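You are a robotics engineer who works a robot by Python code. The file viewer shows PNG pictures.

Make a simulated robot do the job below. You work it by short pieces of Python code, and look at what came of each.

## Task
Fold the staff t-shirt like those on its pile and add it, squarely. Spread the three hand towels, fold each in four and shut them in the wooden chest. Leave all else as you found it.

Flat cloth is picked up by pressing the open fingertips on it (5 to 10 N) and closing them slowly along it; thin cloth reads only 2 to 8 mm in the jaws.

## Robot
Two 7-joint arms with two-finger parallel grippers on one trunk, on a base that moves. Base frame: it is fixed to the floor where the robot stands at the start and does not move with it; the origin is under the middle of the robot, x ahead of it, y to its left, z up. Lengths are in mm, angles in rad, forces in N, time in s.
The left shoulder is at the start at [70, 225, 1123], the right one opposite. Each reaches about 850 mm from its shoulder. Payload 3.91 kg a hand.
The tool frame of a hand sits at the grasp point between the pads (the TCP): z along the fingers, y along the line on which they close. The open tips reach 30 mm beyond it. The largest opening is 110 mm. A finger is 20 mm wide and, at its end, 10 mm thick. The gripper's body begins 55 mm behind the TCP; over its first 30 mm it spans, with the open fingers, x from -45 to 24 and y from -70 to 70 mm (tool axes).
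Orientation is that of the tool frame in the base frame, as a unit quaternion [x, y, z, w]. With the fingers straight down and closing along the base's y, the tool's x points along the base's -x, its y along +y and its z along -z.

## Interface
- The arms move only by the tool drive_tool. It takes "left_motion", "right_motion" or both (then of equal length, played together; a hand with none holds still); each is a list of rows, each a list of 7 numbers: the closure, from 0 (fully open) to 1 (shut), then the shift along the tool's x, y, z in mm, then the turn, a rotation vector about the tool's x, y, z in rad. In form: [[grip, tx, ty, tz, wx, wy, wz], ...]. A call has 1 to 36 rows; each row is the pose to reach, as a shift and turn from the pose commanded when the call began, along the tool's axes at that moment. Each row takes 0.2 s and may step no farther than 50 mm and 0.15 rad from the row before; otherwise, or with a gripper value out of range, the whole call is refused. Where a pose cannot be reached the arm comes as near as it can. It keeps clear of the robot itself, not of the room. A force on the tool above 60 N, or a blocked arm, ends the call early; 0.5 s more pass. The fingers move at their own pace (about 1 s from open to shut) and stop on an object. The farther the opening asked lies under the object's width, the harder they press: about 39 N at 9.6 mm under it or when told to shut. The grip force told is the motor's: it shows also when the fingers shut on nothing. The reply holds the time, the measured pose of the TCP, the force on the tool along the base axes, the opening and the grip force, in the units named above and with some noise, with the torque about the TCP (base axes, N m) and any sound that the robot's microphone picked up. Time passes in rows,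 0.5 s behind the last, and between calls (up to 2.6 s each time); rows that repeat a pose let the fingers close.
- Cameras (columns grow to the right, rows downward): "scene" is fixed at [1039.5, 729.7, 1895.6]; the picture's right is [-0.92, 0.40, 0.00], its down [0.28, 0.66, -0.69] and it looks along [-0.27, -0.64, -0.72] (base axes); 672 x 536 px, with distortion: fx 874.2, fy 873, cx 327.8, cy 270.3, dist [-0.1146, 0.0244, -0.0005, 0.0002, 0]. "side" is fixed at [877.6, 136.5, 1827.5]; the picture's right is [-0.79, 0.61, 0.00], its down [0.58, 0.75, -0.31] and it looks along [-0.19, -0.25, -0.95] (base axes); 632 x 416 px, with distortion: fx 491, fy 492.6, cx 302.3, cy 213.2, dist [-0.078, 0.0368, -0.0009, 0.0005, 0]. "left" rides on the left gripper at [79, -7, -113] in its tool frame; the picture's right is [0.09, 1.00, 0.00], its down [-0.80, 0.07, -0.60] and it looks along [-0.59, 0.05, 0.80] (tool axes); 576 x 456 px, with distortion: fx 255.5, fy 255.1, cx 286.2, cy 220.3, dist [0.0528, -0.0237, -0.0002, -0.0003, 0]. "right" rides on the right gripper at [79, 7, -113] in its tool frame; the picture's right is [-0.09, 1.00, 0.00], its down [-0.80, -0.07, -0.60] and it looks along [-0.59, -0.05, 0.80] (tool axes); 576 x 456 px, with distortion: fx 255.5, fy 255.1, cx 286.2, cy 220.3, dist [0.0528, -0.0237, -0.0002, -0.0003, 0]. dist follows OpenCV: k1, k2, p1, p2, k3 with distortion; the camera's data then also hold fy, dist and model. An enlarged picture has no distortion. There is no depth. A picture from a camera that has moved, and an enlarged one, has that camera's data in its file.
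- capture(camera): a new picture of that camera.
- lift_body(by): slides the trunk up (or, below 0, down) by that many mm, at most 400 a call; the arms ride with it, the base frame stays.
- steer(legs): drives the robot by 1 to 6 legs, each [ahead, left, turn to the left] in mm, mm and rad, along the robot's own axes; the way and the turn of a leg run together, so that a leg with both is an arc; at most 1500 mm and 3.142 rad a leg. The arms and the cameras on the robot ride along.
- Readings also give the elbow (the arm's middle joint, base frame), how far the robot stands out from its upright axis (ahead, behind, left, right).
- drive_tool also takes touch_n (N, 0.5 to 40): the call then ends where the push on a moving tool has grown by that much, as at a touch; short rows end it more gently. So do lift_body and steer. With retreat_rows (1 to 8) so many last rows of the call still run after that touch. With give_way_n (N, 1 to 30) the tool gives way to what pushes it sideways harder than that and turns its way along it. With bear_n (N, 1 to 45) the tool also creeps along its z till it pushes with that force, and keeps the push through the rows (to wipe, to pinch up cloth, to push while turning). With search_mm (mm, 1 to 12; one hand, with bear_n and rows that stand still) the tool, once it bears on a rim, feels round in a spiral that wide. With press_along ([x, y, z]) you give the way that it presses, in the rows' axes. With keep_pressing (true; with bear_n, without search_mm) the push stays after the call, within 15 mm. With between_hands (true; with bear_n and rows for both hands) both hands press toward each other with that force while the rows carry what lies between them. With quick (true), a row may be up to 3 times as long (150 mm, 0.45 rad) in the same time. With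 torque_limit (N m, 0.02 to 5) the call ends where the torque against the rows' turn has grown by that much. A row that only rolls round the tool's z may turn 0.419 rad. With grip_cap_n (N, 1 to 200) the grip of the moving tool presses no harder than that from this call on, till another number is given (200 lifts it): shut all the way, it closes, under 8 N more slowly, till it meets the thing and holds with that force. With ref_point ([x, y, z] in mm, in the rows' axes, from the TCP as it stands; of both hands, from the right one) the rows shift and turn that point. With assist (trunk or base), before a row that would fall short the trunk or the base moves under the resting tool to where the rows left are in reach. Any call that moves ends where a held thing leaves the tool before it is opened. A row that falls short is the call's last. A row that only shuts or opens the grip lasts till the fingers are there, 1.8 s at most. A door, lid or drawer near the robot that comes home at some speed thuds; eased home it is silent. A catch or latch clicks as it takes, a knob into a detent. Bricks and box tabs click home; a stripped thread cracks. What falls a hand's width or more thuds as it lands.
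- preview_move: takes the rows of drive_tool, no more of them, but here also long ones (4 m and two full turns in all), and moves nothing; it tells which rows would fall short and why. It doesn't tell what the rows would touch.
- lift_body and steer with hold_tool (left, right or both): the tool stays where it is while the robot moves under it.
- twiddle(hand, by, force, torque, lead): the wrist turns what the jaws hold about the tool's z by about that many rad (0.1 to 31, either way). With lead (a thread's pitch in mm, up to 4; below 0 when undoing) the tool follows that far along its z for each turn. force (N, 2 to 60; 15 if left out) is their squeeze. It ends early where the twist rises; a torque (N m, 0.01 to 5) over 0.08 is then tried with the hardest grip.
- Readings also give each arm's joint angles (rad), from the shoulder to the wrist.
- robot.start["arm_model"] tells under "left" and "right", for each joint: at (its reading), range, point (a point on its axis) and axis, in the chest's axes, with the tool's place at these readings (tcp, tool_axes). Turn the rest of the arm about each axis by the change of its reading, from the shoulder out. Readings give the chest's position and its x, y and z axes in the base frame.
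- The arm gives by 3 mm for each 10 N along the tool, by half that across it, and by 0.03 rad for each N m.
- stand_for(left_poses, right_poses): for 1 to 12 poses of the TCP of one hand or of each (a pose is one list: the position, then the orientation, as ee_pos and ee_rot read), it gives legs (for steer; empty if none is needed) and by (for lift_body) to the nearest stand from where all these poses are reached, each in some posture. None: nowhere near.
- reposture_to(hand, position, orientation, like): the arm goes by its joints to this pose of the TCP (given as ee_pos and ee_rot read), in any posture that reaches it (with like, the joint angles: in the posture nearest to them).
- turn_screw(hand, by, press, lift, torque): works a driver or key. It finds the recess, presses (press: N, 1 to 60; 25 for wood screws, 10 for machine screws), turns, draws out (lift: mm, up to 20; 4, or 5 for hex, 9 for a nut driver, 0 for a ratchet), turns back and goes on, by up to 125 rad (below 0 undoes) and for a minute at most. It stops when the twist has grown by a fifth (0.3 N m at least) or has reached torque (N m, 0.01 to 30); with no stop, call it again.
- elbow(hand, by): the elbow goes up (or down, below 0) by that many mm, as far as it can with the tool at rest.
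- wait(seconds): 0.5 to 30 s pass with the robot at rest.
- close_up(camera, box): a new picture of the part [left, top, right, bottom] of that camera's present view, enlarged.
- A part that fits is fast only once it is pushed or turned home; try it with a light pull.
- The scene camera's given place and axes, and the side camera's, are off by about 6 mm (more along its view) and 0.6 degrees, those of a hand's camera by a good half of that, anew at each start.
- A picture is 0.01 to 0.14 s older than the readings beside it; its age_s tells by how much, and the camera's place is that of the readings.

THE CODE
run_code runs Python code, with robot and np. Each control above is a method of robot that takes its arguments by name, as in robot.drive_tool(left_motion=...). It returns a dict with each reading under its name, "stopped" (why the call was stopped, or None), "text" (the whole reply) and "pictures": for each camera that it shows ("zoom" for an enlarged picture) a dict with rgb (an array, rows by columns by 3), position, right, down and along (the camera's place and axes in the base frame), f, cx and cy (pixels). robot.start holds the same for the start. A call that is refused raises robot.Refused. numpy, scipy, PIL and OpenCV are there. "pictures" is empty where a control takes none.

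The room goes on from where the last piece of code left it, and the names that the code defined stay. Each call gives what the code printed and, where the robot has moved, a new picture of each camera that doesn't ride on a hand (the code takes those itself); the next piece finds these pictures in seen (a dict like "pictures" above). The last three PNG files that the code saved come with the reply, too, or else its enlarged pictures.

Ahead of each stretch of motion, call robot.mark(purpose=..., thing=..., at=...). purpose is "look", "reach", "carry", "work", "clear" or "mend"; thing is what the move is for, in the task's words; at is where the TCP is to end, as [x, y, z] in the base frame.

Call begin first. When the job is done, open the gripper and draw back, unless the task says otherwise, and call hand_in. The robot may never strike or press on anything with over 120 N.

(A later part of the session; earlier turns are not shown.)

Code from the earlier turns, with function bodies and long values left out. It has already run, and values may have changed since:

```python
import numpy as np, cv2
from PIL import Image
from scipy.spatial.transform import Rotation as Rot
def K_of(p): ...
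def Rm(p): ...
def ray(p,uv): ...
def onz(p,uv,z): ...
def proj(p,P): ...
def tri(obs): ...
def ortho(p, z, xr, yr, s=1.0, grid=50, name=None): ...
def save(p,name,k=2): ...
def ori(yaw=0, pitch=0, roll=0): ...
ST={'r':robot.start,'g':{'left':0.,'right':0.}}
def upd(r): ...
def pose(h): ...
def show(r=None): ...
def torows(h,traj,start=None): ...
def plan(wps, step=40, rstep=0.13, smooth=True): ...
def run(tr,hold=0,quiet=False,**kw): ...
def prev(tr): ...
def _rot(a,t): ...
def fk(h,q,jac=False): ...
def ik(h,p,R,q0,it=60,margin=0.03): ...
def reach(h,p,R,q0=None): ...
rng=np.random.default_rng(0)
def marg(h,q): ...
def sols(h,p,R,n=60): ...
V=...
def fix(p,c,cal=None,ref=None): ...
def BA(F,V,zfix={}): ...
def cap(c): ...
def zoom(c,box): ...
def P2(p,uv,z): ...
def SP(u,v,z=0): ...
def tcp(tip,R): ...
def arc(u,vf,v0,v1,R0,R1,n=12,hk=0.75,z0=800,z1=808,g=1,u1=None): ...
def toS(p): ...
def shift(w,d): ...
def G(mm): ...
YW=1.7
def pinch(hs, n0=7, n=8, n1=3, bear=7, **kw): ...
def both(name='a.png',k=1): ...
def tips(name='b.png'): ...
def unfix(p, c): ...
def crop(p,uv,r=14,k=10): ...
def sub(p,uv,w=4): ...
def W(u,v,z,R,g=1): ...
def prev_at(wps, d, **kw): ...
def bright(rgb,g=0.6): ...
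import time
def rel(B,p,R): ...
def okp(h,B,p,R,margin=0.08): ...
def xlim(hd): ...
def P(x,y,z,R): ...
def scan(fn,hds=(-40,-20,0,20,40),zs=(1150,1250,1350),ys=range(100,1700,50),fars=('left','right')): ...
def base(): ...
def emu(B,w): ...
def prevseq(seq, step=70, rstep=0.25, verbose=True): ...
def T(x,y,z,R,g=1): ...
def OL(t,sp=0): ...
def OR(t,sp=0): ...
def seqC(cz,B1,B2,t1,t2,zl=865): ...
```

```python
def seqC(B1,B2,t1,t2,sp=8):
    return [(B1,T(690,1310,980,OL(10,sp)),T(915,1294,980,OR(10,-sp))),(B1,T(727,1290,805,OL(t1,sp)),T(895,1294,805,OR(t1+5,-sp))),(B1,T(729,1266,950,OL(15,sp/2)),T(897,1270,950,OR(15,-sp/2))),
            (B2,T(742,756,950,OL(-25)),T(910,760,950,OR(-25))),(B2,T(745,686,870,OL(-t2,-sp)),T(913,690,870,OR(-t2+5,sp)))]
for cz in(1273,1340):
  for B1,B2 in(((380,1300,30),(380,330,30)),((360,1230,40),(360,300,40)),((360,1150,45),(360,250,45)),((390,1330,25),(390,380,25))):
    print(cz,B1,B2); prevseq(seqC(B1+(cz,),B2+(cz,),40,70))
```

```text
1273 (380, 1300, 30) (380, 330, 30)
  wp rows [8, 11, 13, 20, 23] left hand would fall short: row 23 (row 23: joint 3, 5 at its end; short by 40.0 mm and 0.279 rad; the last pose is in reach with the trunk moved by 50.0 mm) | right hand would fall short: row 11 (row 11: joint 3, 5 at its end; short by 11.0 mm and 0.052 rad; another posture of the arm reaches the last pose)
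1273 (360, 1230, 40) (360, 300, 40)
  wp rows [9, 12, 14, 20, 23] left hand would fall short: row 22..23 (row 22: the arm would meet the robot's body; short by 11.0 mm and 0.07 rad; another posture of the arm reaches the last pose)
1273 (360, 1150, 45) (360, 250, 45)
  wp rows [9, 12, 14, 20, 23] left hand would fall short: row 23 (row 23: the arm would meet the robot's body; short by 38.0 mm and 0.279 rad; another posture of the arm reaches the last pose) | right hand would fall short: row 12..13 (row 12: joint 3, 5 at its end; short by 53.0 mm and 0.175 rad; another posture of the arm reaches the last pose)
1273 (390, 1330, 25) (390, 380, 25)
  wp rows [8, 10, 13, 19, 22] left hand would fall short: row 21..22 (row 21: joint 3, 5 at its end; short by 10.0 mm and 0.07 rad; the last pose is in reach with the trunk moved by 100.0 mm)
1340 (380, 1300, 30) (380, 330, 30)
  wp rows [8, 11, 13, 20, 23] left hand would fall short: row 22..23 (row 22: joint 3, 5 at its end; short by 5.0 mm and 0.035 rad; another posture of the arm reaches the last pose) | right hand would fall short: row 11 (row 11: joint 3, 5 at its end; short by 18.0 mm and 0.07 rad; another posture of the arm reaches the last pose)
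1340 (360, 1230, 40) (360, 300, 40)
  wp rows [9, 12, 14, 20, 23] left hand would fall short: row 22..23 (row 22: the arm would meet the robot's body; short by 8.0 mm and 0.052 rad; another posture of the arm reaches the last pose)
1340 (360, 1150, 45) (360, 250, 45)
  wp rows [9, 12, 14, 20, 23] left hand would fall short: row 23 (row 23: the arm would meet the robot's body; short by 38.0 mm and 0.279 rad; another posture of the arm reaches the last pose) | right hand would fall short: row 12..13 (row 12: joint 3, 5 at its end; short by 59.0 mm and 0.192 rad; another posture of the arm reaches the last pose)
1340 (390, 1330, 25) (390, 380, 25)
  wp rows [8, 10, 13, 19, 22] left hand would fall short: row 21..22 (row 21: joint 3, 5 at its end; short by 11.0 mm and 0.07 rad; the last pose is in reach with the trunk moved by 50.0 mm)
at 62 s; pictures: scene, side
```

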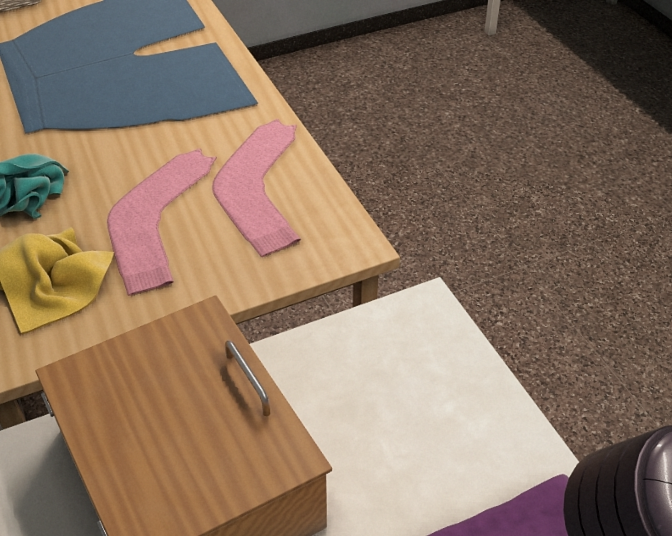

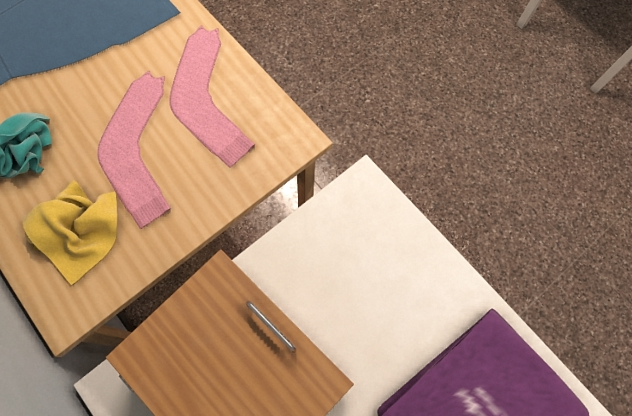

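```python
B1=(360,1230,40,1340)
t0=time.time(); good=[]
for cz in(1340,1420):
  for hd in(20,30,40,55):
    for bx in(xlim(hd)-10,xlim(hd)-70):
      row=''
      for by in(150,220,290,360,430):
        B2=(bx,by,hd,cz)
        r=prevseq(seqC(B1[:3]+(cz,),B2,40,66,sp=5),verbose=False); t=r['text']
        row+=' %d:%s'%(by,'OK' if 'every row' in t else ('L' if 'left hand' in t else '')+('R' if 'right hand' in t else ''))
      print(cz,hd,round(bx),row)
print(time.time()-t0)
```

```text
1340 20 391  150:R 220:LR 290:LR 360:LR 430:LR
1340 20 331  150:R 220:LR 290:LR 360:LR 430:LR
1340 30 369  150:R 220:LR 290:LR 360:L 430:L
1340 30 309  150:R 220:R 290:LR 360:LR 430:L
1340 40 347  150:R 220:LR 290:LR 360:LR 430:LR
1340 40 287  150:LR 220:LR 290:LR 360:LR 430:LR
1340 55 314  150:LR 220:LR 290:LR 360:LR 430:LR
1340 55 254  150:LR 220:LR 290:LR 360:LR 430:L
1420 20 391  150:R 220:R 290:LR 360:LR 430:LR
1420 20 331  150:R 220:R 290:LR 360:LR 430:LR
1420 30 369  150:R 220:R 290:LR 360:LR 430:LR
1420 30 309  150:LR 220:LR 290:LR 360:LR 430:LR
1420 40 347  150:LR 220:LR 290:LR 360:LR 430:LR
1420 40 287  150:LR 220:LR 290:LR 360:LR 430:LR
1420 55 314  150:LR 220:LR 290:LR 360:LR 430:LR
1420 55 254  150:LR 220:LR 290:LR 360:LR 430:LR
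52.65045881271362
at 62 s; pictures: scene, side
```

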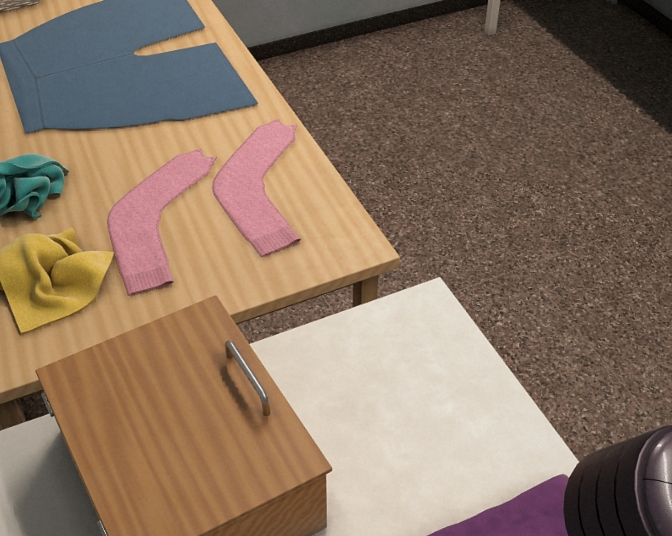

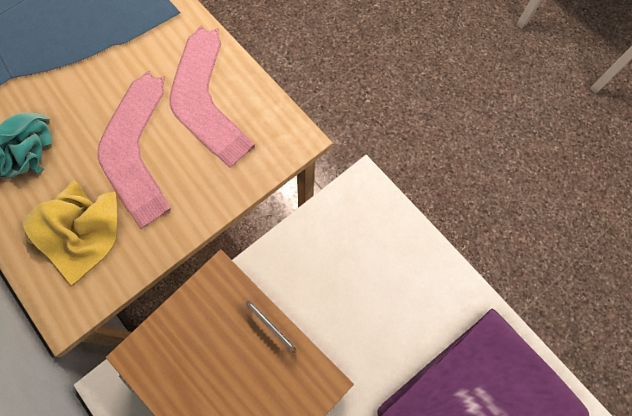

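```python
def seqC(B1,B2,t1L,t1R,tm,t2L,t2R,ph=0,zl=855):
    return [(B1,T(915,1300,980,OL(10)),T(700,1294,980,OR(10))),(B1,T(895,1294,805,OL(t1L)),T(727,1290,805,OR(t1R,6))),(B1,T(897,1240,960,OL(tm)),T(729,1236,960,OR(tm-8,3))),
            (B2,T(910,770,960,OL(tm)),T(742,766,960,OR(tm-8,3))),(B2,T(913,695,zl,OL(-t2L,-ph)),T(745,691,zl,OR(-t2R,-ph-5)))]
for cz in(1340,1400):
  for by1,by2,bx2,tm,t2L,ph in((1320,420,430,-12,52,0),(1320,420,430,-12,56,10),(1320,360,430,-15,58,0),(1320,420,390,-12,54,0)):
    print(cz,by1,by2,bx2,tm,t2L,ph); prevseq(seqC((430,by1,0,cz),(bx2,by2,0,cz),40,35,tm,t2L,56,ph),step=50,rstep=0.18)
```

```text
1340 1320 420 430 -12 52 0
  wp rows [9, 13, 18, 27, 31] left hand would fall short: row 31 (row 31: joint 3, 5 at its end; short by 5.0 mm and 0.035 rad; another posture of the arm reaches the last pose) | right hand would fall short: row 13..28 (row 13: the arm would meet the robot's body; short by 47.0 mm and 0.105 rad; another posture of the arm reaches the last pose)
1340 1320 420 430 -12 56 10
  wp rows [9, 13, 19, 27, 32] left hand would fall short: row 32 (row 32: joint 3, 5 at its end; short by 9.0 mm and 0.052 rad; another posture of the arm reaches the last pose) | right hand would fall short: row 12..29 (row 12: the arm would meet the robot's body; short by 11.0 mm and 0.017 rad; another posture of the arm reaches the last pose)
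1340 1320 360 430 -15 58 0
  wp rows [9, 13, 19, 29, 33] left hand would fall short: row 19..33 (row 19: the arm would meet the robot's body; short by 8.0 mm and 0.052 rad; another posture of the arm reaches the last pose) | right hand would fall short: row 13..31 (row 13: the arm would meet the robot's body; short by 47.0 mm and 0.122 rad; another posture of the arm reaches the last pose)
1340 1320 420 390 -12 54 0
  wp rows [9, 13, 18, 27, 31] left hand would fall short: row 31 (row 31: joint 3, 5 at its end; short by 14.0 mm and 0.07 rad; another posture of the arm reaches the last pose) | right hand would fall short: row 12..28 (row 12: the arm would meet the robot's body; short by 25.0 mm and 0.07 rad; another posture of the arm reaches the last pose)
1400 1320 420 430 -12 52 0
  wp rows [9, 13, 18, 27, 31] right hand would fall short: row 12..29 (row 12: the arm would meet the robot's body; short by 22.0 mm and 0.052 rad; another posture of the arm reaches the last pose)
1400 1320 420 430 -12 56 10
  wp rows [9, 13, 19, 27, 32] right hand would fall short: row 12..29 (row 12: the arm would meet the robot's body; short by 12.0 mm and 0.035 rad; another posture of the arm reaches the last pose)
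1400 1320 360 430 -15 58 0
  wp rows [9, 13, 19, 29, 33] left hand would fall short: row 19 (row 19: the arm would meet the robot's body; short by 13.0 mm and 0.07 rad; another posture of the arm reaches the last pose) | right hand would fall short: row 12..32 (row 12: the arm would meet the robot's body; short by 18.0 mm and 0.052 rad; another posture of the arm reaches the last pose)
1400 1320 420 390 -12 54 0
  wp rows [9, 13, 18, 27, 31] right hand would fall short: row 12..29 (row 12: the arm would meet the robot's body; short by 31.0 mm and 0.087 rad; another posture of the arm reaches the last pose)
at 62 s; pictures: scene, side
```

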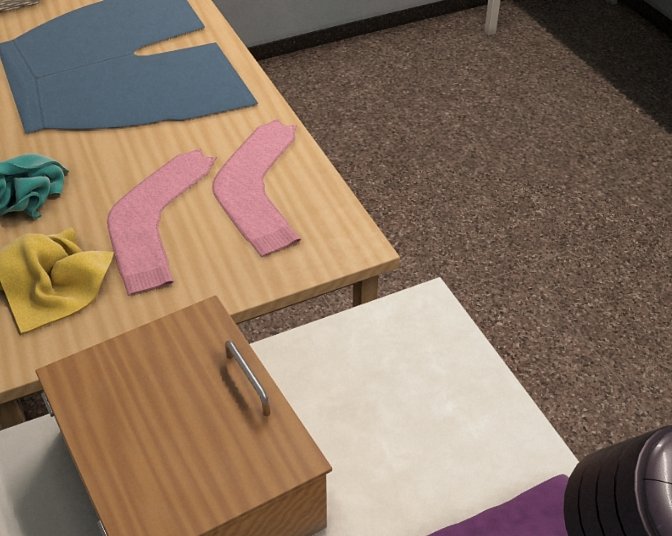

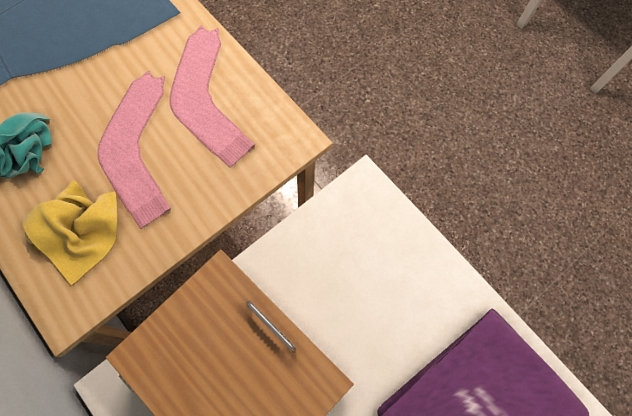

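```python
import re
def mk(c):
    B1=(c['bx1'],c['by1'],c['h1'],c['cz']); B2=(c['bx2'],c['by2'],c['h2'],c['cz'])
    f=c['far']=='left'
    def pair(B,xf,yf,xn,yn,z,tf,tn,spf=0,spn=0):
        if f: return (B,T(xf,yf,z,OL(tf,spf)),T(xn,yn,z,OR(tn,spn)))
        return (B,T(xn,yn,z,OL(tn,spn)),T(xf,yf,z,OR(tf,spf)))
    s=c['sp']
    return [pair(B1,915,1320,710,1314,930,20,20,0,s),pair(B1,895,1294,727,1290,805,c['t1'],c['t1'],0,s),pair(B1,897,1255,729,1251,c['zm'],c['tm'],c['tm'],0,s/2),
            pair(B2,910,770,742,766,c['zm'],c['tm'],c['tm'],0,s/2),pair(B2,913,695,745,691,855,-c['t2'],-c['t2'],0,-s)]
def cost(c):
    r=prevseq(mk(c),step=60,rstep=0.2,verbose=False)
    if r is None: return 1e3
    t=r['text']
    if 'every row' in t: return 0
    v=0
    for m in re.finditer(r'fall short: row ([\d, ]+)\(.*?short by ([\d.]+) mm and ([\d.]+) rad',t): v+=len(m.group(1).split(','))*6+float(m.group(2))*0.3+float(m.group(3))*60
    return v
RG=dict(bx1=(300,430),by1=(1200,1420),h1=(-25,35),cz=(1270,1460),bx2=(300,430),by2=(200,560),h2=(-15,35),zm=(900,970),tm=(-18,10),sp=(0,15))
def clipc(c):
    for k,(lo,hi) in RG.items(): c[k]=float(np.clip(c[k],lo,hi))
    c['bx1']=min(c['bx1'],xlim(c['h1'])); c['bx2']=min(c['bx2'],xlim(c['h2'])); return c
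res={}
for far,init in(('left',dict(bx1=390,by1=1400,h1=0,cz=1400,bx2=410,by2=420,h2=0,zm=920,tm=0,sp=6)),('right',dict(bx1=380,by1=1300,h1=25,cz=1400,bx2=380,by2=250,h2=25,zm=920,tm=-5,sp=8))):
    c=clipc(dict(init,far=far,t1=38,t2=56)); v=cost(c); t0=time.time()
    while v>0 and time.time()-t0<100:
        d=dict(c)
        for k in rng.choice(list(RG),3,replace=False): d[k]+=rng.normal()*(RG[k][1]-RG[k][0])*0.2
        d=clipc(d); w=cost(d)
        if w<=v: c,v=d,w
    print(far,v,{k:(round(x) if k!='far' else x) for k,x in c.items()}); res[far]=c; prevseq(mk(c),step=60,rstep=0.2)
```

```text
left 19.919999999999998 {'bx1': 409, 'by1': 1420, 'h1': -12, 'cz': 1332, 'bx2': 419, 'by2': 560, 'h2': 11, 'zm': 912, 'tm': 0, 'sp': 4, 'far': 'left', 't1': 38, 't2': 56}
  wp rows [9, 12, 15, 19, 24] left hand would fall short: row 22..24 (row 22: the arm would meet the robot's body; short by 3.0 mm and 0.017 rad; no clear posture reaches the last pose from here; it does with the base 0.0 mm ahead and -200.0 to the left; it does with the tool turned by [-0.192, -0.07, -0.157] rad about the base axes)
right 15.299999999999999 {'bx1': 374, 'by1': 1272, 'h1': 20, 'cz': 1298, 'bx2': 368, 'by2': 395, 'h2': 35, 'zm': 909, 'tm': -5, 'sp': 13, 'far': 'right', 't1': 38, 't2': 56}
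  wp rows [9, 11, 15, 20, 25] left hand would fall short: row 24..25 (row 24: the arm would meet the robot's body; short by 4.0 mm and 0.035 rad; another posture of the arm reaches the last pose)
at 62 s; pictures: scene, side
```

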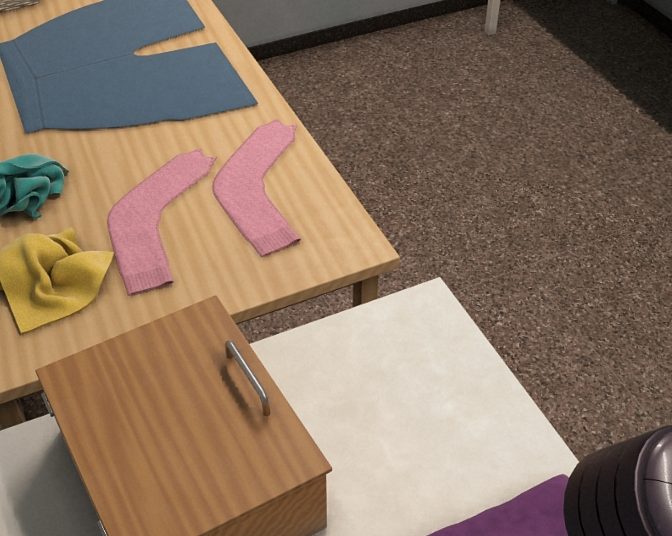

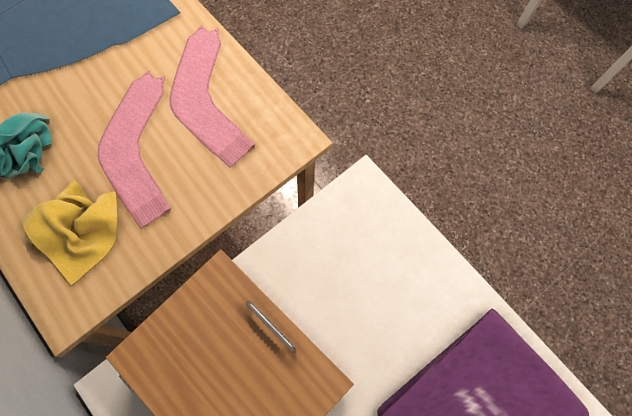

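```python
def pairP(B,c,psi,t,half=88,sp=0,g=1):
    d=np.array([np.cos(np.radians(psi+YW)),np.sin(np.radians(psi+YW)),0]); c=np.array(c,float)
    return (B,T(*(c+half*d),ori(-90+YW+psi,t),g),T(*(c-half*d),ori(90+YW+psi+sp,-t),g))
for cz in(1350,1420):
  for bx,by,hd in((380,870,-22),(380,900,-28),(400,800,-15)):
    B1=(bx,by,hd,cz); B2=(bx,by+510,hd,cz)
    print(cz,B1)
    prevseq([pairP(B1,(829,660,900),0,0,110),pairP(B1,(829,650,803),0,-8,100),pairP(B1,(828,710,960),0,5,95),pairP(B2,(814,1272,822),0,35,95),pairP(B2,(812,1290,810),0,38,88),pairP(B2,(800,1260,1000),10,20,88)],step=50,rstep=0.18)
```

```text
1350 (380, 870, -22, 1350)
  wp rows [11, 13, 17, 20, 21, 25] left hand would fall short: row 13..18 (row 13: the arm would meet the robot's body; short by 3.0 mm and 0.0 rad; another posture of the arm reaches the last pose) | right hand would fall short: row 20..23 (row 20: the arm would meet the robot's body; short by 33.0 mm and 0.122 rad; another posture of the arm reaches the last pose)
1350 (380, 900, -28, 1350)
  wp rows [12, 14, 17, 21, 21, 25] left hand would fall short: row 17..18 (row 17: the arm would meet the robot's body; short by 37.0 mm and 0.052 rad; another posture of the arm reaches the last pose) | right hand would fall short: row 20..23 (row 20: the arm would meet the robot's body; short by 35.0 mm and 0.14 rad; another posture of the arm reaches the last pose)
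1350 (400, 800, -15, 1350)
  wp rows [11, 13, 16, 19, 20, 24] left hand would fall short: row 12..13 (row 12: the arm would meet the robot's body; short by 5.0 mm and 0.0 rad; another posture of the arm reaches the last pose) | right hand would fall short: row 19..23 (row 19: the arm would meet the robot's body; short by 49.0 mm and 0.175 rad; another posture of the arm reaches the last pose)
1420 (380, 870, -22, 1420)
  wp rows [11, 13, 17, 20, 21, 25] left hand would fall short: row 12..15 (row 12: joint 3 at its end; short by 34.0 mm and 0.052 rad; another posture of the arm reaches the last pose) | right hand would fall short: row 20..23 (row 20: the arm would meet the robot's body; short by 39.0 mm and 0.14 rad; another posture of the arm reaches the last pose)
1420 (380, 900, -28, 1420)
  wp rows [12, 14, 17, 21, 21, 25] left hand would fall short: row 12..15 (row 12: joint 3 at its end; short by 15.0 mm and 0.017 rad; another posture of the arm reaches the last pose) | right hand would fall short: row 20..23 (row 20: the arm would meet the robot's body; short by 37.0 mm and 0.14 rad; another posture of the arm reaches the last pose)
1420 (400, 800, -15, 1420)
  wp rows [11, 13, 16, 19, 20, 24] left hand would fall short: row 12..13 (row 12: the arm would meet the robot's body; short by 8.0 mm and 0.017 rad; another posture of the arm reaches the last pose) | right hand would fall short: row 19..23 (row 19: the arm would meet the robot's body; short by 49.0 mm and 0.175 rad; another posture of the arm reaches the last pose)
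at 62 s; pictures: scene, side
```

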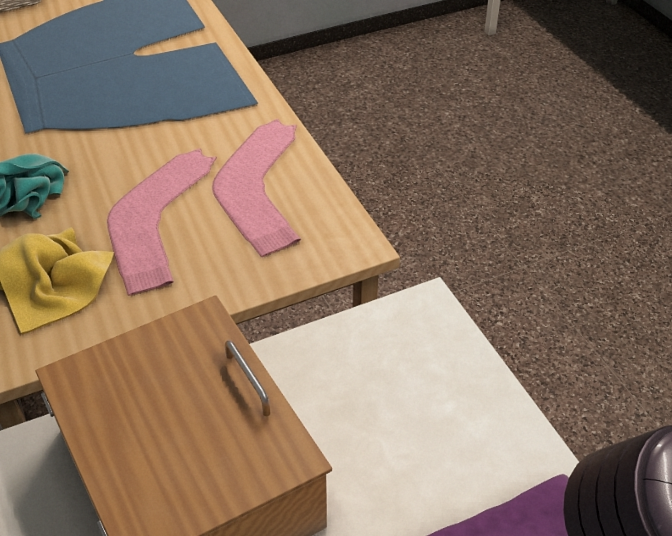

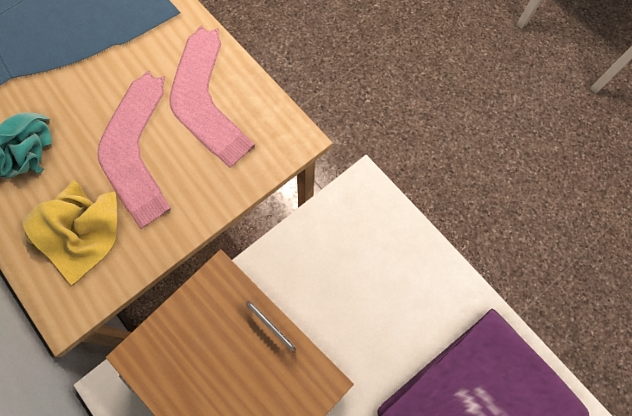

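```python
print('leg foot',P2(fix(V['r2'][1],'right'),[(995,70),(995,87),(210,180),(210,192)],0), 'wall base',P2(fix(V['r2'][1],'right'),[(1040,30),(1027,110)],0))
def costseq(seq,step=55,rstep=0.19):
    r=prevseq(seq,step=step,rstep=rstep,verbose=False)
    if r is None: return 1e3
    t=r['text']
    if 'every row' in t: return 0
    v=0
    for m in re.finditer(r'fall short: row ([\d, ]+)\(.*?short by ([\d.]+) mm and ([\d.]+) rad',t): v+=len(m.group(1).split(','))*6+float(m.group(2))*0.3+float(m.group(3))*60
    return v
def search(mkf,c,RG,clip=None,tmax=90):
    def cl(c):
        for k,(lo,hi) in RG.items(): c[k]=float(np.clip(c[k],lo,hi))
        return clip(c) if clip else c
    c=cl(dict(c)); v=costseq(mkf(c)); t0=time.time()
    while v>0 and time.time()-t0<tmax:
        d=dict(c)
        for k in rng.choice(list(RG),min(2,len(RG)),replace=False): d[k]+=rng.normal()*(RG[k][1]-RG[k][0])*0.25
        d=cl(d); w=costseq(mkf(d))
        if w<=v: c,v=d,w
    print(v,{k:round(x) for k,x in c.items()}); prevseq(mkf(c),step=55,rstep=0.19); return c
def mkA(c):
    B1=(c['bx'],c['by2']-c['ride'],c['hd'],c['cz']); B2=(c['bx'],c['by2'],c['hd'],c['cz'])
    return [pairP(B1,(829,690,900),0,5,115),pairP(B1,(829,650,803),0,c['t0'],100),pairP(B1,(828,720,950),0,10,95),pairP(B2,(814,1272,822),0,c['t1'],95,c['sp']),pairP(B2,(812,1290,810),0,c['t1'],88,c['sp']),pairP(B2,(810,1270,980),10,20,88)]
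def clipA(c): c['bx']=min(c['bx'],xlim(c['hd'])); return c
cA=search(mkA,dict(bx=410,by2=1400,ride=560,hd=0,cz=1330,t0=5,t1=35,sp=0),dict(bx=(350,440),by2=(1300,1420),ride=(500,640),hd=(-12,10),cz=(1270,1420),t0=(0,15),sp=(-5,15)),clipA)
```

```text
leg foot [[ 438.2 1686.1    0. ]
 [ 469.3 1697.6    0. ]
 [ 492.3  -80.7    0. ]
 [ 517.1  -94.     0. ]] wall base [[ 375.6 1753.6    0. ]
 [ 519.4 1784.4    0. ]]
0 {'bx': 410, 'by2': 1400, 'ride': 612, 'hd': -7, 'cz': 1330, 't0': 5, 't1': 35, 'sp': -4}
  wp rows [9, 11, 14, 17, 18, 21] every row is in reach
at 62 s; pictures: scene, side
```

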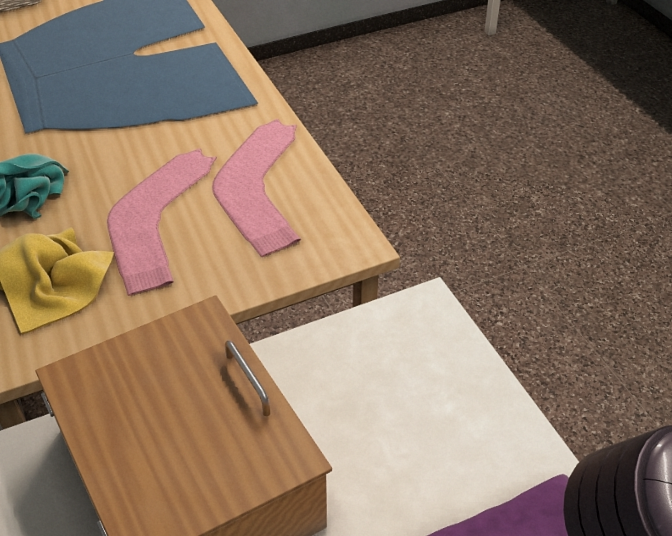

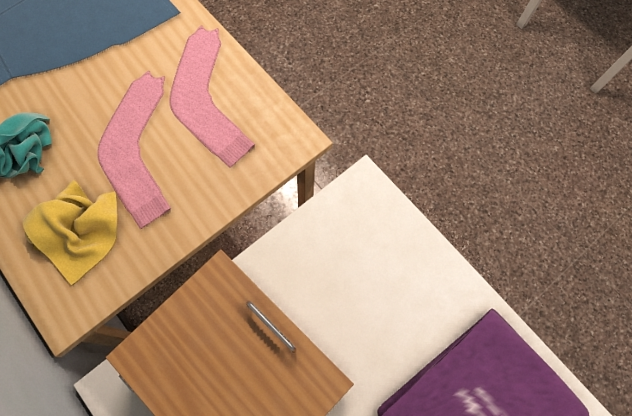

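```python
cA=search(mkA,dict(bx=400,by2=1300,ride=520,hd=5,cz=1330,t0=5,t1=30,sp=0),dict(bx=(340,440),by2=(1260,1300),ride=(480,600),hd=(-8,20),cz=(1270,1430),t0=(-5,15),sp=(-10,20)),clipA,tmax=120)
for cz in(1330,1420):
  for bx1,bx2,t in((150,450,-55),(150,420,-52),(180,470,-60)):
    Ba=(bx1,420,0,cz);Bb=(bx2,420,0,cz); print(cz,bx1,bx2,t)
    prevseq([pairP(Ba,(560,420,1000),50,10),pairP(Ba,(560,420,1180),88,0),pairP(Ba,(510,414,1130),90,0),pairP(Ba,(630,418,1030),90,-30),pairP(Bb,(630,418,1030),90,-30),pairP(Bb,(700,421,950),90,t),pairP(Bb,(780,425,862),90,t)],step=55,rstep=0.19)
```

```text
0 {'bx': 427, 'by2': 1300, 'ride': 558, 'hd': 7, 'cz': 1352, 't0': 15, 't1': 30, 'sp': -9}
  wp rows [10, 12, 15, 17, 18, 21] every row is in reach
1330 150 450 -55
  wp rows [13, 17, 18, 21, 26, 29, 31] left hand would fall short: row 17..28 (row 17: joint 5, 7 at its end; short by 5.0 mm and 0.017 rad; another posture of the arm reaches the last pose) | right hand would fall short: row 18..31 (row 18: joint 5, 7 at its end; short by 23.0 mm and 2.932 rad; the last pose is in reach with the trunk moved by -50.0 mm)
1330 150 420 -52
  wp rows [13, 17, 18, 22, 26, 29, 31] left hand would fall short: row 18..31 (row 18: joint 5, 7 at its end; short by 41.0 mm and 0.035 rad; the last pose is in reach with the trunk moved by -50.0 mm) | right hand would fall short: row 19..31 (row 19: joint 5, 7 at its end; short by 17.0 mm and 2.932 rad; the last pose is in reach with the trunk moved by -100.0 mm)
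1330 180 470 -60
  wp rows [13, 17, 18, 22, 27, 30, 32] left hand would fall short: row 17..32 (row 17: joint 5, 7 at its end; short by 15.0 mm and 0.052 rad; the last pose is in reach with the trunk moved by -50.0 mm) | right hand would fall short: row 19..32 (row 19: joint 5, 7 at its end; short by 18.0 mm and 3.037 rad; the last pose is in reach with the trunk moved by -100.0 mm)
1420 150 450 -55
  wp rows [13, 17, 18, 21, 26, 29, 31] left hand would fall short: row 17..31 (row 17: joint 5, 7 at its end; short by 6.0 mm and 0.035 rad; another posture of the arm reaches the last pose) | right hand would fall short: row 18..31 (row 18: joint 5, 7 at its end; short by 22.0 mm and 2.95 rad; another posture of the arm reaches the last pose)
1420 150 420 -52
  wp rows [13, 17, 18, 22, 26, 29, 31] left hand would fall short: row 18..31 (row 18: joint 5, 7 at its end; short by 45.0 mm and 0.035 rad; another posture of the arm reaches the last pose) | right hand would fall short: row 19..31 (row 19: joint 5, 7 at its end; short by 17.0 mm and 2.95 rad; another posture of the arm reaches the last pose)
1420 180 470 -60
  wp rows [13, 17, 18, 22, 27, 30, 32] left hand would fall short: row 17..32 (row 17: joint 5, 7 at its end; short by 17.0 mm and 0.07 rad; another posture of the arm reaches the last pose) | right hand would fall short: row 19..32 (row 19: joint 5, 7 at its end; short by 17.0 mm and 3.037 rad; the last pose is in reach with the trunk moved by -200.0 mm)
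at 62 s; pictures: scene, side
```

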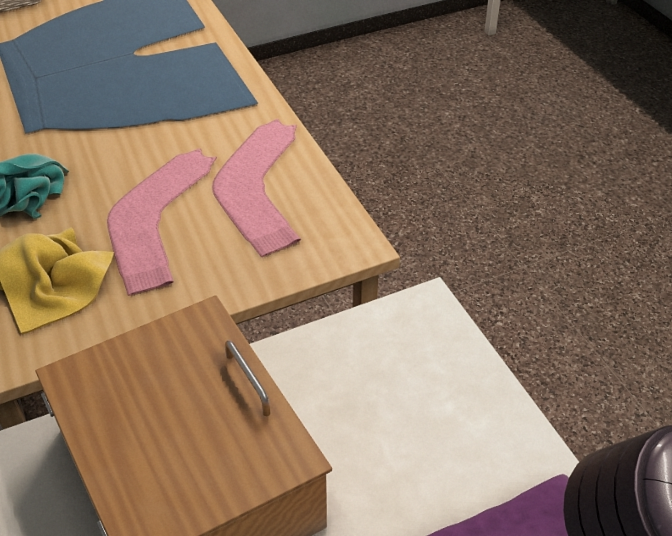

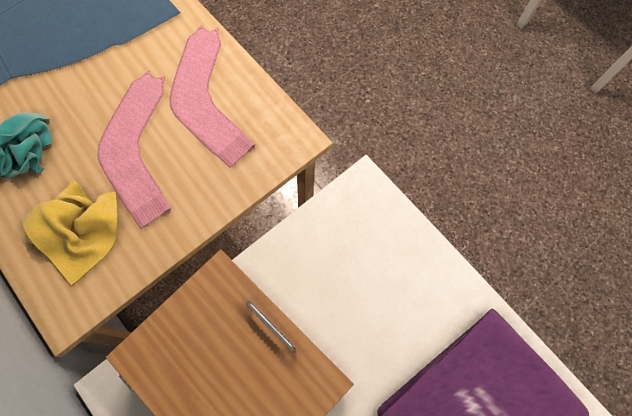

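```python
def torows(h,traj,start=None):
    p0,R0=start or pose(h); out=[]; last=np.zeros(3)
    for p,R,g in traj:
        w=(R0.inv()*R).as_rotvec(); n=np.linalg.norm(w)
        if n>1e-6:
            w2=w-2*np.pi*w/n
            if np.linalg.norm(w2-last)<np.linalg.norm(w-last): w=w2
        last=w
        out.append([float(np.clip(g,0,1))]+[float(v) for v in R0.inv().apply(np.array(p)-p0)]+[float(v) for v in w])
    return out
def mkP(c):
    Ba=(c['bx1'],c['by'],c['hd'],c['cz']);Bb=(c['bx2'],c['by'],c['hd'],c['cz']); t=c['t']
    return [pairP(Ba,(600,420,1000),50,10),pairP(Ba,(560,420,1180),88,0),pairP(Ba,(510,414,1130),90,c['ta']),pairP(Ba,(650,419,1010),90,c['tb']),pairP(Bb,(650,419,1010),90,c['tb']),pairP(Bb,(710,421,940),90,t),pairP(Bb,(780,425,862),90,t)]
def clipP(c): c['bx2']=min(c['bx2'],xlim(c['hd'])+25); return c
cP=search(mkP,dict(bx1=100,bx2=430,by=330,hd=10,cz=1400,t=-55,ta=0,tb=-25),dict(bx1=(0,250),bx2=(380,465),by=(250,450),hd=(0,25),cz=(1340,1480),ta=(-15,10),tb=(-45,-15)),clipP,tmax=120)
```

```text
13.8 {'bx1': 236, 'bx2': 443, 'by': 349, 'hd': 12, 'cz': 1340, 't': -55, 'ta': -14, 'tb': -23}
  wp rows [12, 16, 17, 20, 24, 27, 29] left hand would fall short: row 28..29 (row 28: joint 3, 5 at its end; short by 6.0 mm and 0.0 rad; the last pose is in reach with the trunk moved by 50.0 mm)
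at 62 s; pictures: scene, side
```

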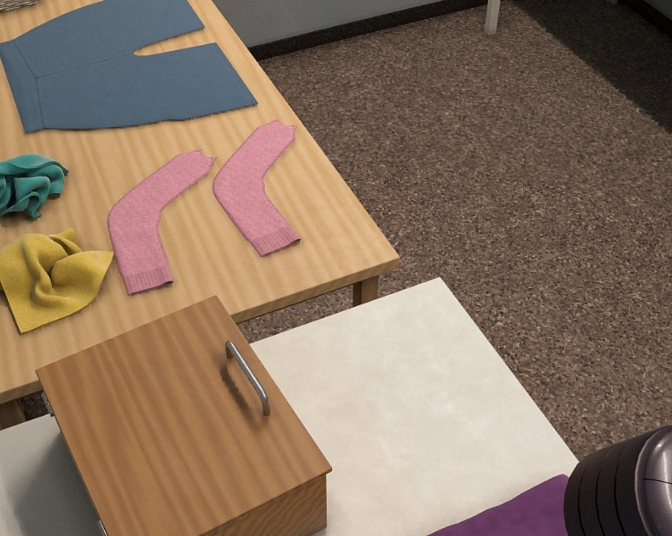

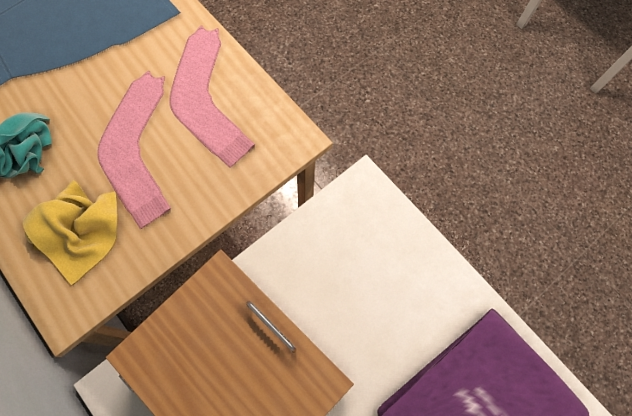

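```python
def goto(x,y,hd,**kw):
    B=base(); th=np.radians(hd-B[2]); d=Rot.from_euler('z',-B[2],degrees=True).apply([x-B[0],y-B[1],0])[:2]
    if abs(th)>1e-4:
        Vm=np.array([[np.sin(th),-(1-np.cos(th))],[1-np.cos(th),np.sin(th)]])/th; d=np.linalg.solve(Vm,d)
    r=upd(robot.steer(legs=[[float(d[0]),float(d[1]),float(th)]],**kw)); show(r); return r
def base():
    r=ST['r']; c=r['chest position']; ax=np.array(r['chest axes'])
    hd=np.degrees(np.arctan2(ax[0][1],ax[0][0]))
    return (float(c[0]-4*np.cos(np.radians(hd))),float(c[1]-4*np.sin(np.radians(hd))),float(hd),float(c[2]))
for ride,t0,cz in((558,5,1352),(600,0,1352),(620,-5,1352),(600,0,1320),(640,-10,1340)):
    c=dict(cA,ride=ride,t0=t0,cz=cz); print(ride,t0,cz); prevseq(mkA(c),step=55,rstep=0.19)
```

```text
558 5 1352
  wp rows [10, 12, 15, 17, 18, 21] left hand would fall short: row 11..12 (row 11: the arm would meet the robot's body; short by 33.0 mm and 0.0 rad; another posture of the arm reaches the last pose)
600 0 1352
  wp rows [10, 12, 15, 17, 18, 21] left hand would fall short: row 11 (row 11: the arm would meet the robot's body; short by 5.0 mm and 0.0 rad; another posture of the arm reaches the last pose)
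620 -5 1352
  wp rows [9, 11, 15, 17, 18, 21] left hand would fall short: row 11 (row 11: the arm would meet the robot's body; short by 8.0 mm and 0.017 rad; another posture of the arm reaches the last pose)
600 0 1320
  wp rows [10, 12, 15, 17, 18, 21] every row is in reach
640 -10 1340
  wp rows [9, 11, 14, 17, 18, 21] left hand would fall short: row 11 (row 11: the arm would meet the robot's body; short by 10.0 mm and 0.017 rad; another posture of the arm reaches the last pose)
at 62 s; pictures: scene, side
```

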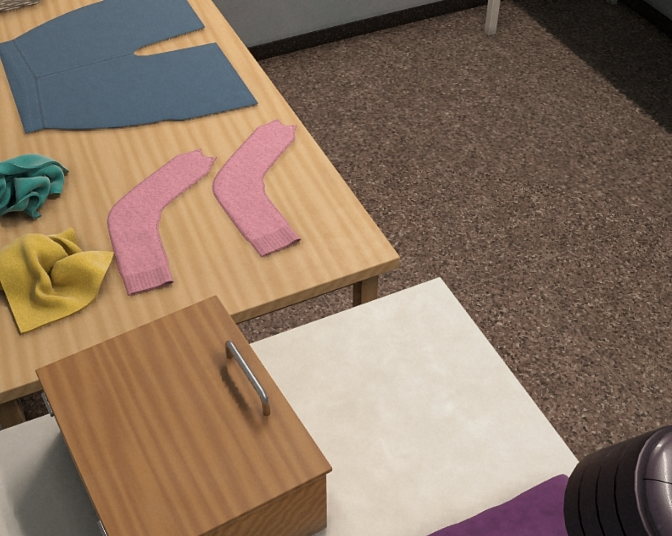

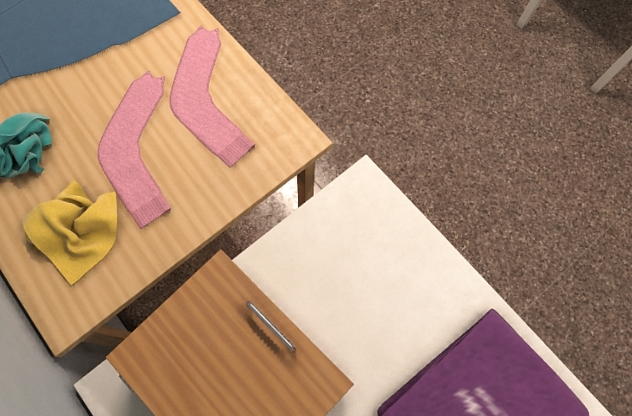

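```python
robot.mark(purpose='reach',thing='staff t-shirt',at=[935,655,850])
goto(427,705,7)
show(upd(robot.lift_body(by=1320-base()[3])))
_,wl0,wr0=pairP(None,(829,690,900),0,3,112,g=G(38))
_,wl1,wr1=pairP(None,(829,652,835),0,0,106,g=G(38))
tr=plan({'left':[wl0,wl1],'right':[wr0,wr1]},step=[42,25])
r=prev(tr)
if 'every row' in r['text']:
    run(tr); a,b=both()
    i1=ortho(a,805,(850,1020),(560,760),3,25); i2=ortho(b,805,(650,820),(560,760),3,25); Image.fromarray(bright(np.hstack([i1,i2]))).save('c.png')
```

```text
t 64.1 stopped None base [424.3, 706.9, 0.123] chestz 1273.4
  left [786.4, 966.9, 1086.8] z [-0.37 -0.06 -0.93] y [-0.15  0.99  0.  ] F [1.9, 0.1, 1.5] open 43.5 gf 0.1 q [ 2.22  0.7  -2.21  1.9  -1.46  0.73  2.59] el [642.0, 1143.0, 1409.0]
  right [843.4, 602.9, 1085.6] z [-0.37 -0.06 -0.93] y [-0.15  0.99 -0.  ] F [-0.1, -1.6, -0.2] open 43.9 gf 0.1 q [ 2.12  0.53 -2.09  1.81 -1.44  0.76  2.66] el [770.0, 384.0, 1406.0]
t 65.3 stopped None base [424.3, 706.9, 0.124] chestz 1319.4
  left [787.1, 968.1, 1131.9] z [-0.37 -0.06 -0.93] y [-0.15  0.99  0.  ] F [0.2, -0.2, 1.0] open 43.5 gf 0.1 q [ 2.22  0.7  -2.21  1.9  -1.46  0.73  2.59] el [642.0, 1143.0, 1455.0]
  right [844.3, 604.0, 1131.8] z [-0.37 -0.06 -0.93] y [-0.15  0.99 -0.  ] F [0.0, -2.7, -1.8] open 43.9 gf 0.1 q [ 2.13  0.53 -2.09  1.81 -1.44  0.76  2.66] el [770.0, 384.0, 1452.0]
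17 rows: left hand would fall short: row 17 (row 17: the arm would meet the robot's body; short by 11.0 mm and 0.0 rad; the last pose is in reach with the trunk moved by -50.0 mm; with assist the robot looks for a place from which the rows are in reach)
at 65 s; pictures: scene, side
```

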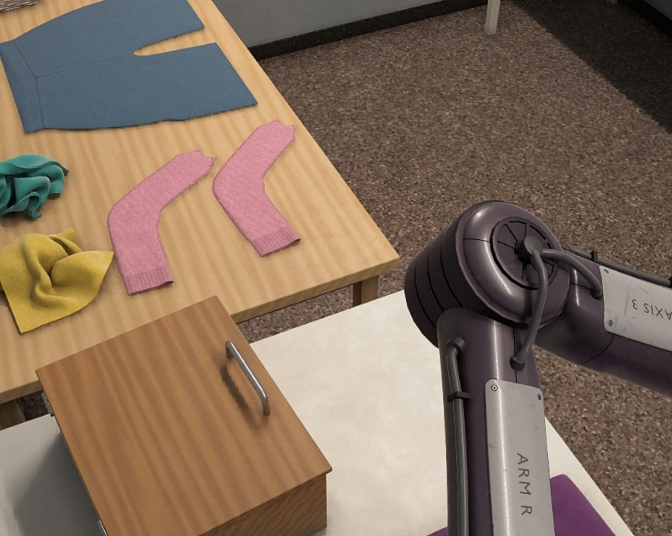

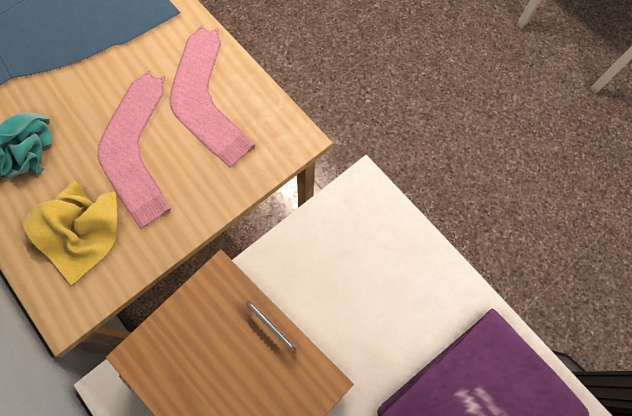

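```python
for tL in(6,10,14):
    wl=[T(941,693,900,OL(tL),G(38)),T(935,655,835,OL(tL),G(38))]; wr=[wr0,wr1]
    r=prev(plan({'left':wl+[T(936,655,802,OL(tL))],'right':wr+[T(723,646,802,OR(0))]},step=[42,25,25]))
    if 'every row' in r['text']: break
if 'every row' in r['text']:
    print(tL); run(plan({'left':wl,'right':wr},step=[42,25])); a,b=both()
    i1=ortho(a,805,(850,1020),(560,760),3,25); i2=ortho(b,805,(650,820),(560,760),3,25); Image.fromarray(bright(np.hstack([i1,i2]))).save('c.png')
```

```text
18 rows: every row is in reach
6
t 70.0 stopped None base [424.3, 706.9, 0.124] chestz 1320.6
  left [934.5, 658.1, 866.1] z [ 0.   -0.11 -0.99] y [ 1.    0.03 -0.  ] F [0.0, -0.1, 2.1] open 37.4 gf 0.1 q [ 1.4  -0.26 -2.13  0.85 -0.97  0.24  1.14] el [757.0, 879.0, 1262.0]
  right [722.5, 649.3, 864.7] z [ 0.  0. -1.] y [-1.   -0.03 -0.  ] F [0.7, -1.0, -1.6] open 37.7 gf 0.0 q [ 1.56  0.33 -2.32  2.06 -0.89 -0.35  1.7 ] el [819.0, 443.0, 1304.0]
  > left joints allow a turn about the tool's z of: [1.396, -2.793]
  > right joints allow a turn about the tool's z of: [1.396, -4.887]
at 70 s; pictures: scene, side, a.png, c.png
```

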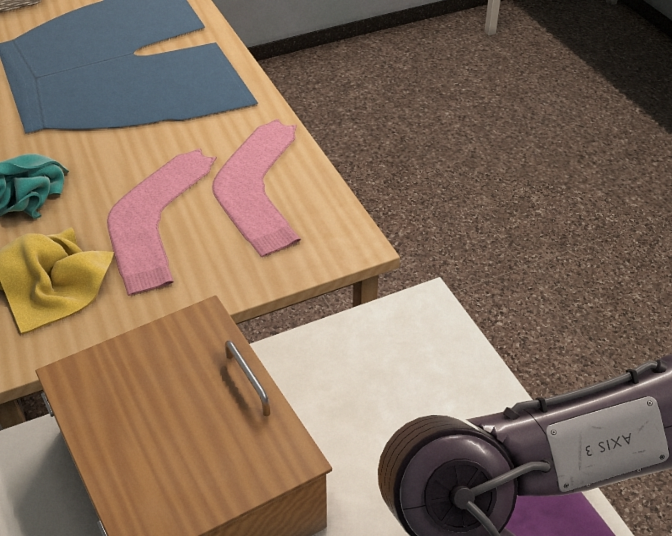

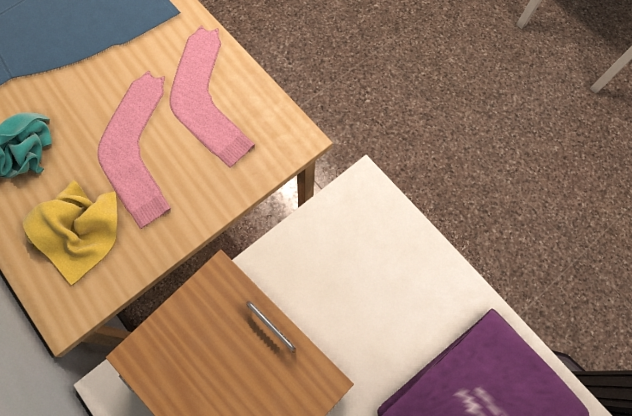

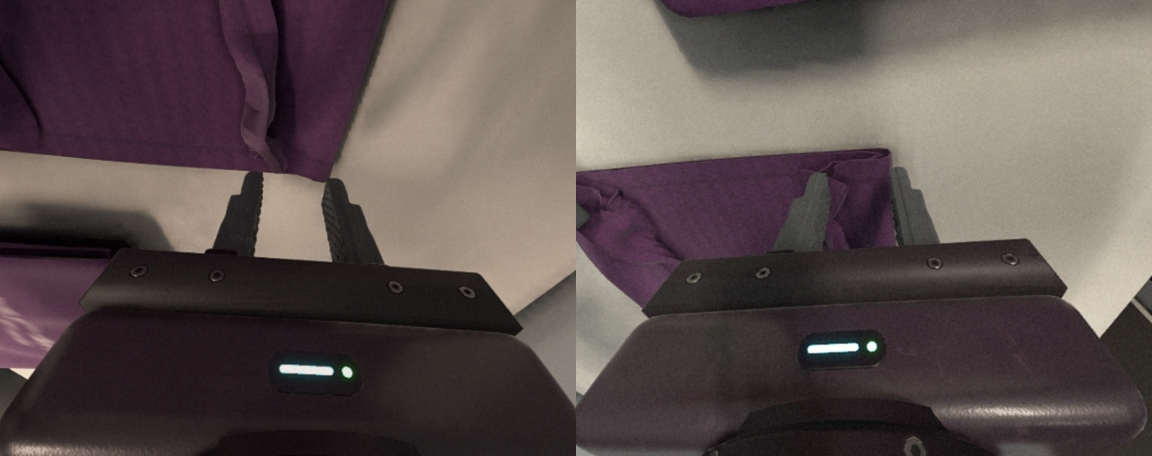

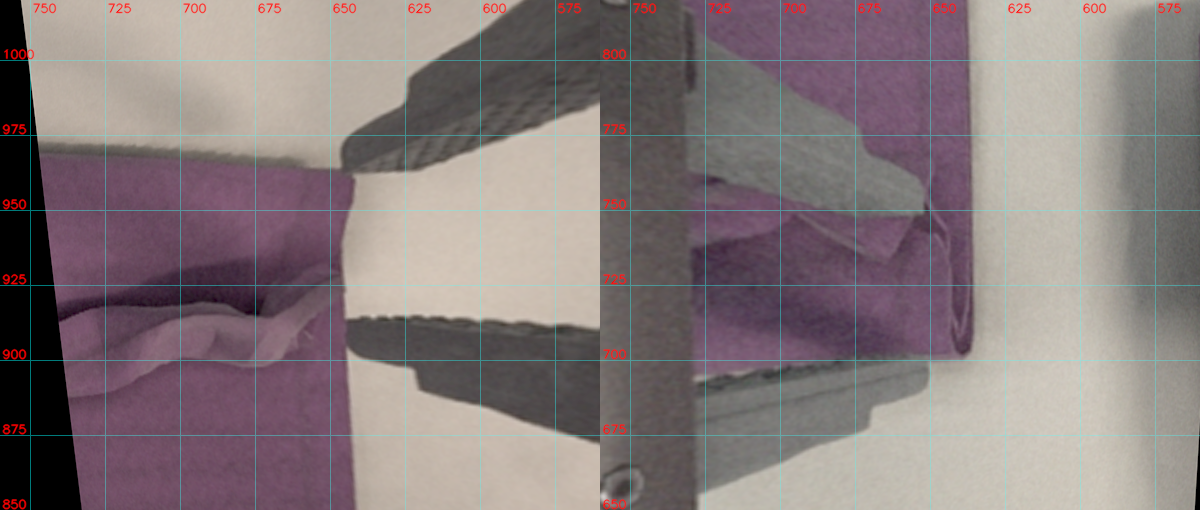

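```python
run(plan({'left':[T(936,657,814,OL(6))],'right':[T(728,650,814,OR(0))]},step=14),quiet=True)
robot.mark(purpose='work',thing='staff t-shirt',at=[825,1272,850])
r=pinch({'left':-12,'right':-12},n0=6,n=7,n1=4)
both(); tips();
```

```text
t 74.7 stopped None base [424.3, 706.9, 0.124] chestz 1319.0
  left [924.2, 658.0, 834.9] z [ 0.01 -0.1  -0.99] y [1.   0.03 0.01] F [2.0, -0.5, 5.5] open 0.0 gf 26.8 q [ 1.33 -0.28 -2.16  0.82 -0.93  0.2   1.13] el [751.0, 874.0, 1241.0]
  right [739.1, 651.0, 835.4] z [-0.  0. -1.] y [-1.   -0.03  0.  ] F [0.9, -2.1, 7.0] open 0.0 gf 30.3 q [ 1.46  0.36 -2.29  1.94 -0.87 -0.35  1.58] el [815.0, 435.0, 1275.0]
  > left joints allow a turn about the tool's z of: [1.047, -2.967]
  > right joints allow a turn about the tool's z of: [1.571, -4.712]
at 75 s; pictures: scene, side, a.png, b.png
```

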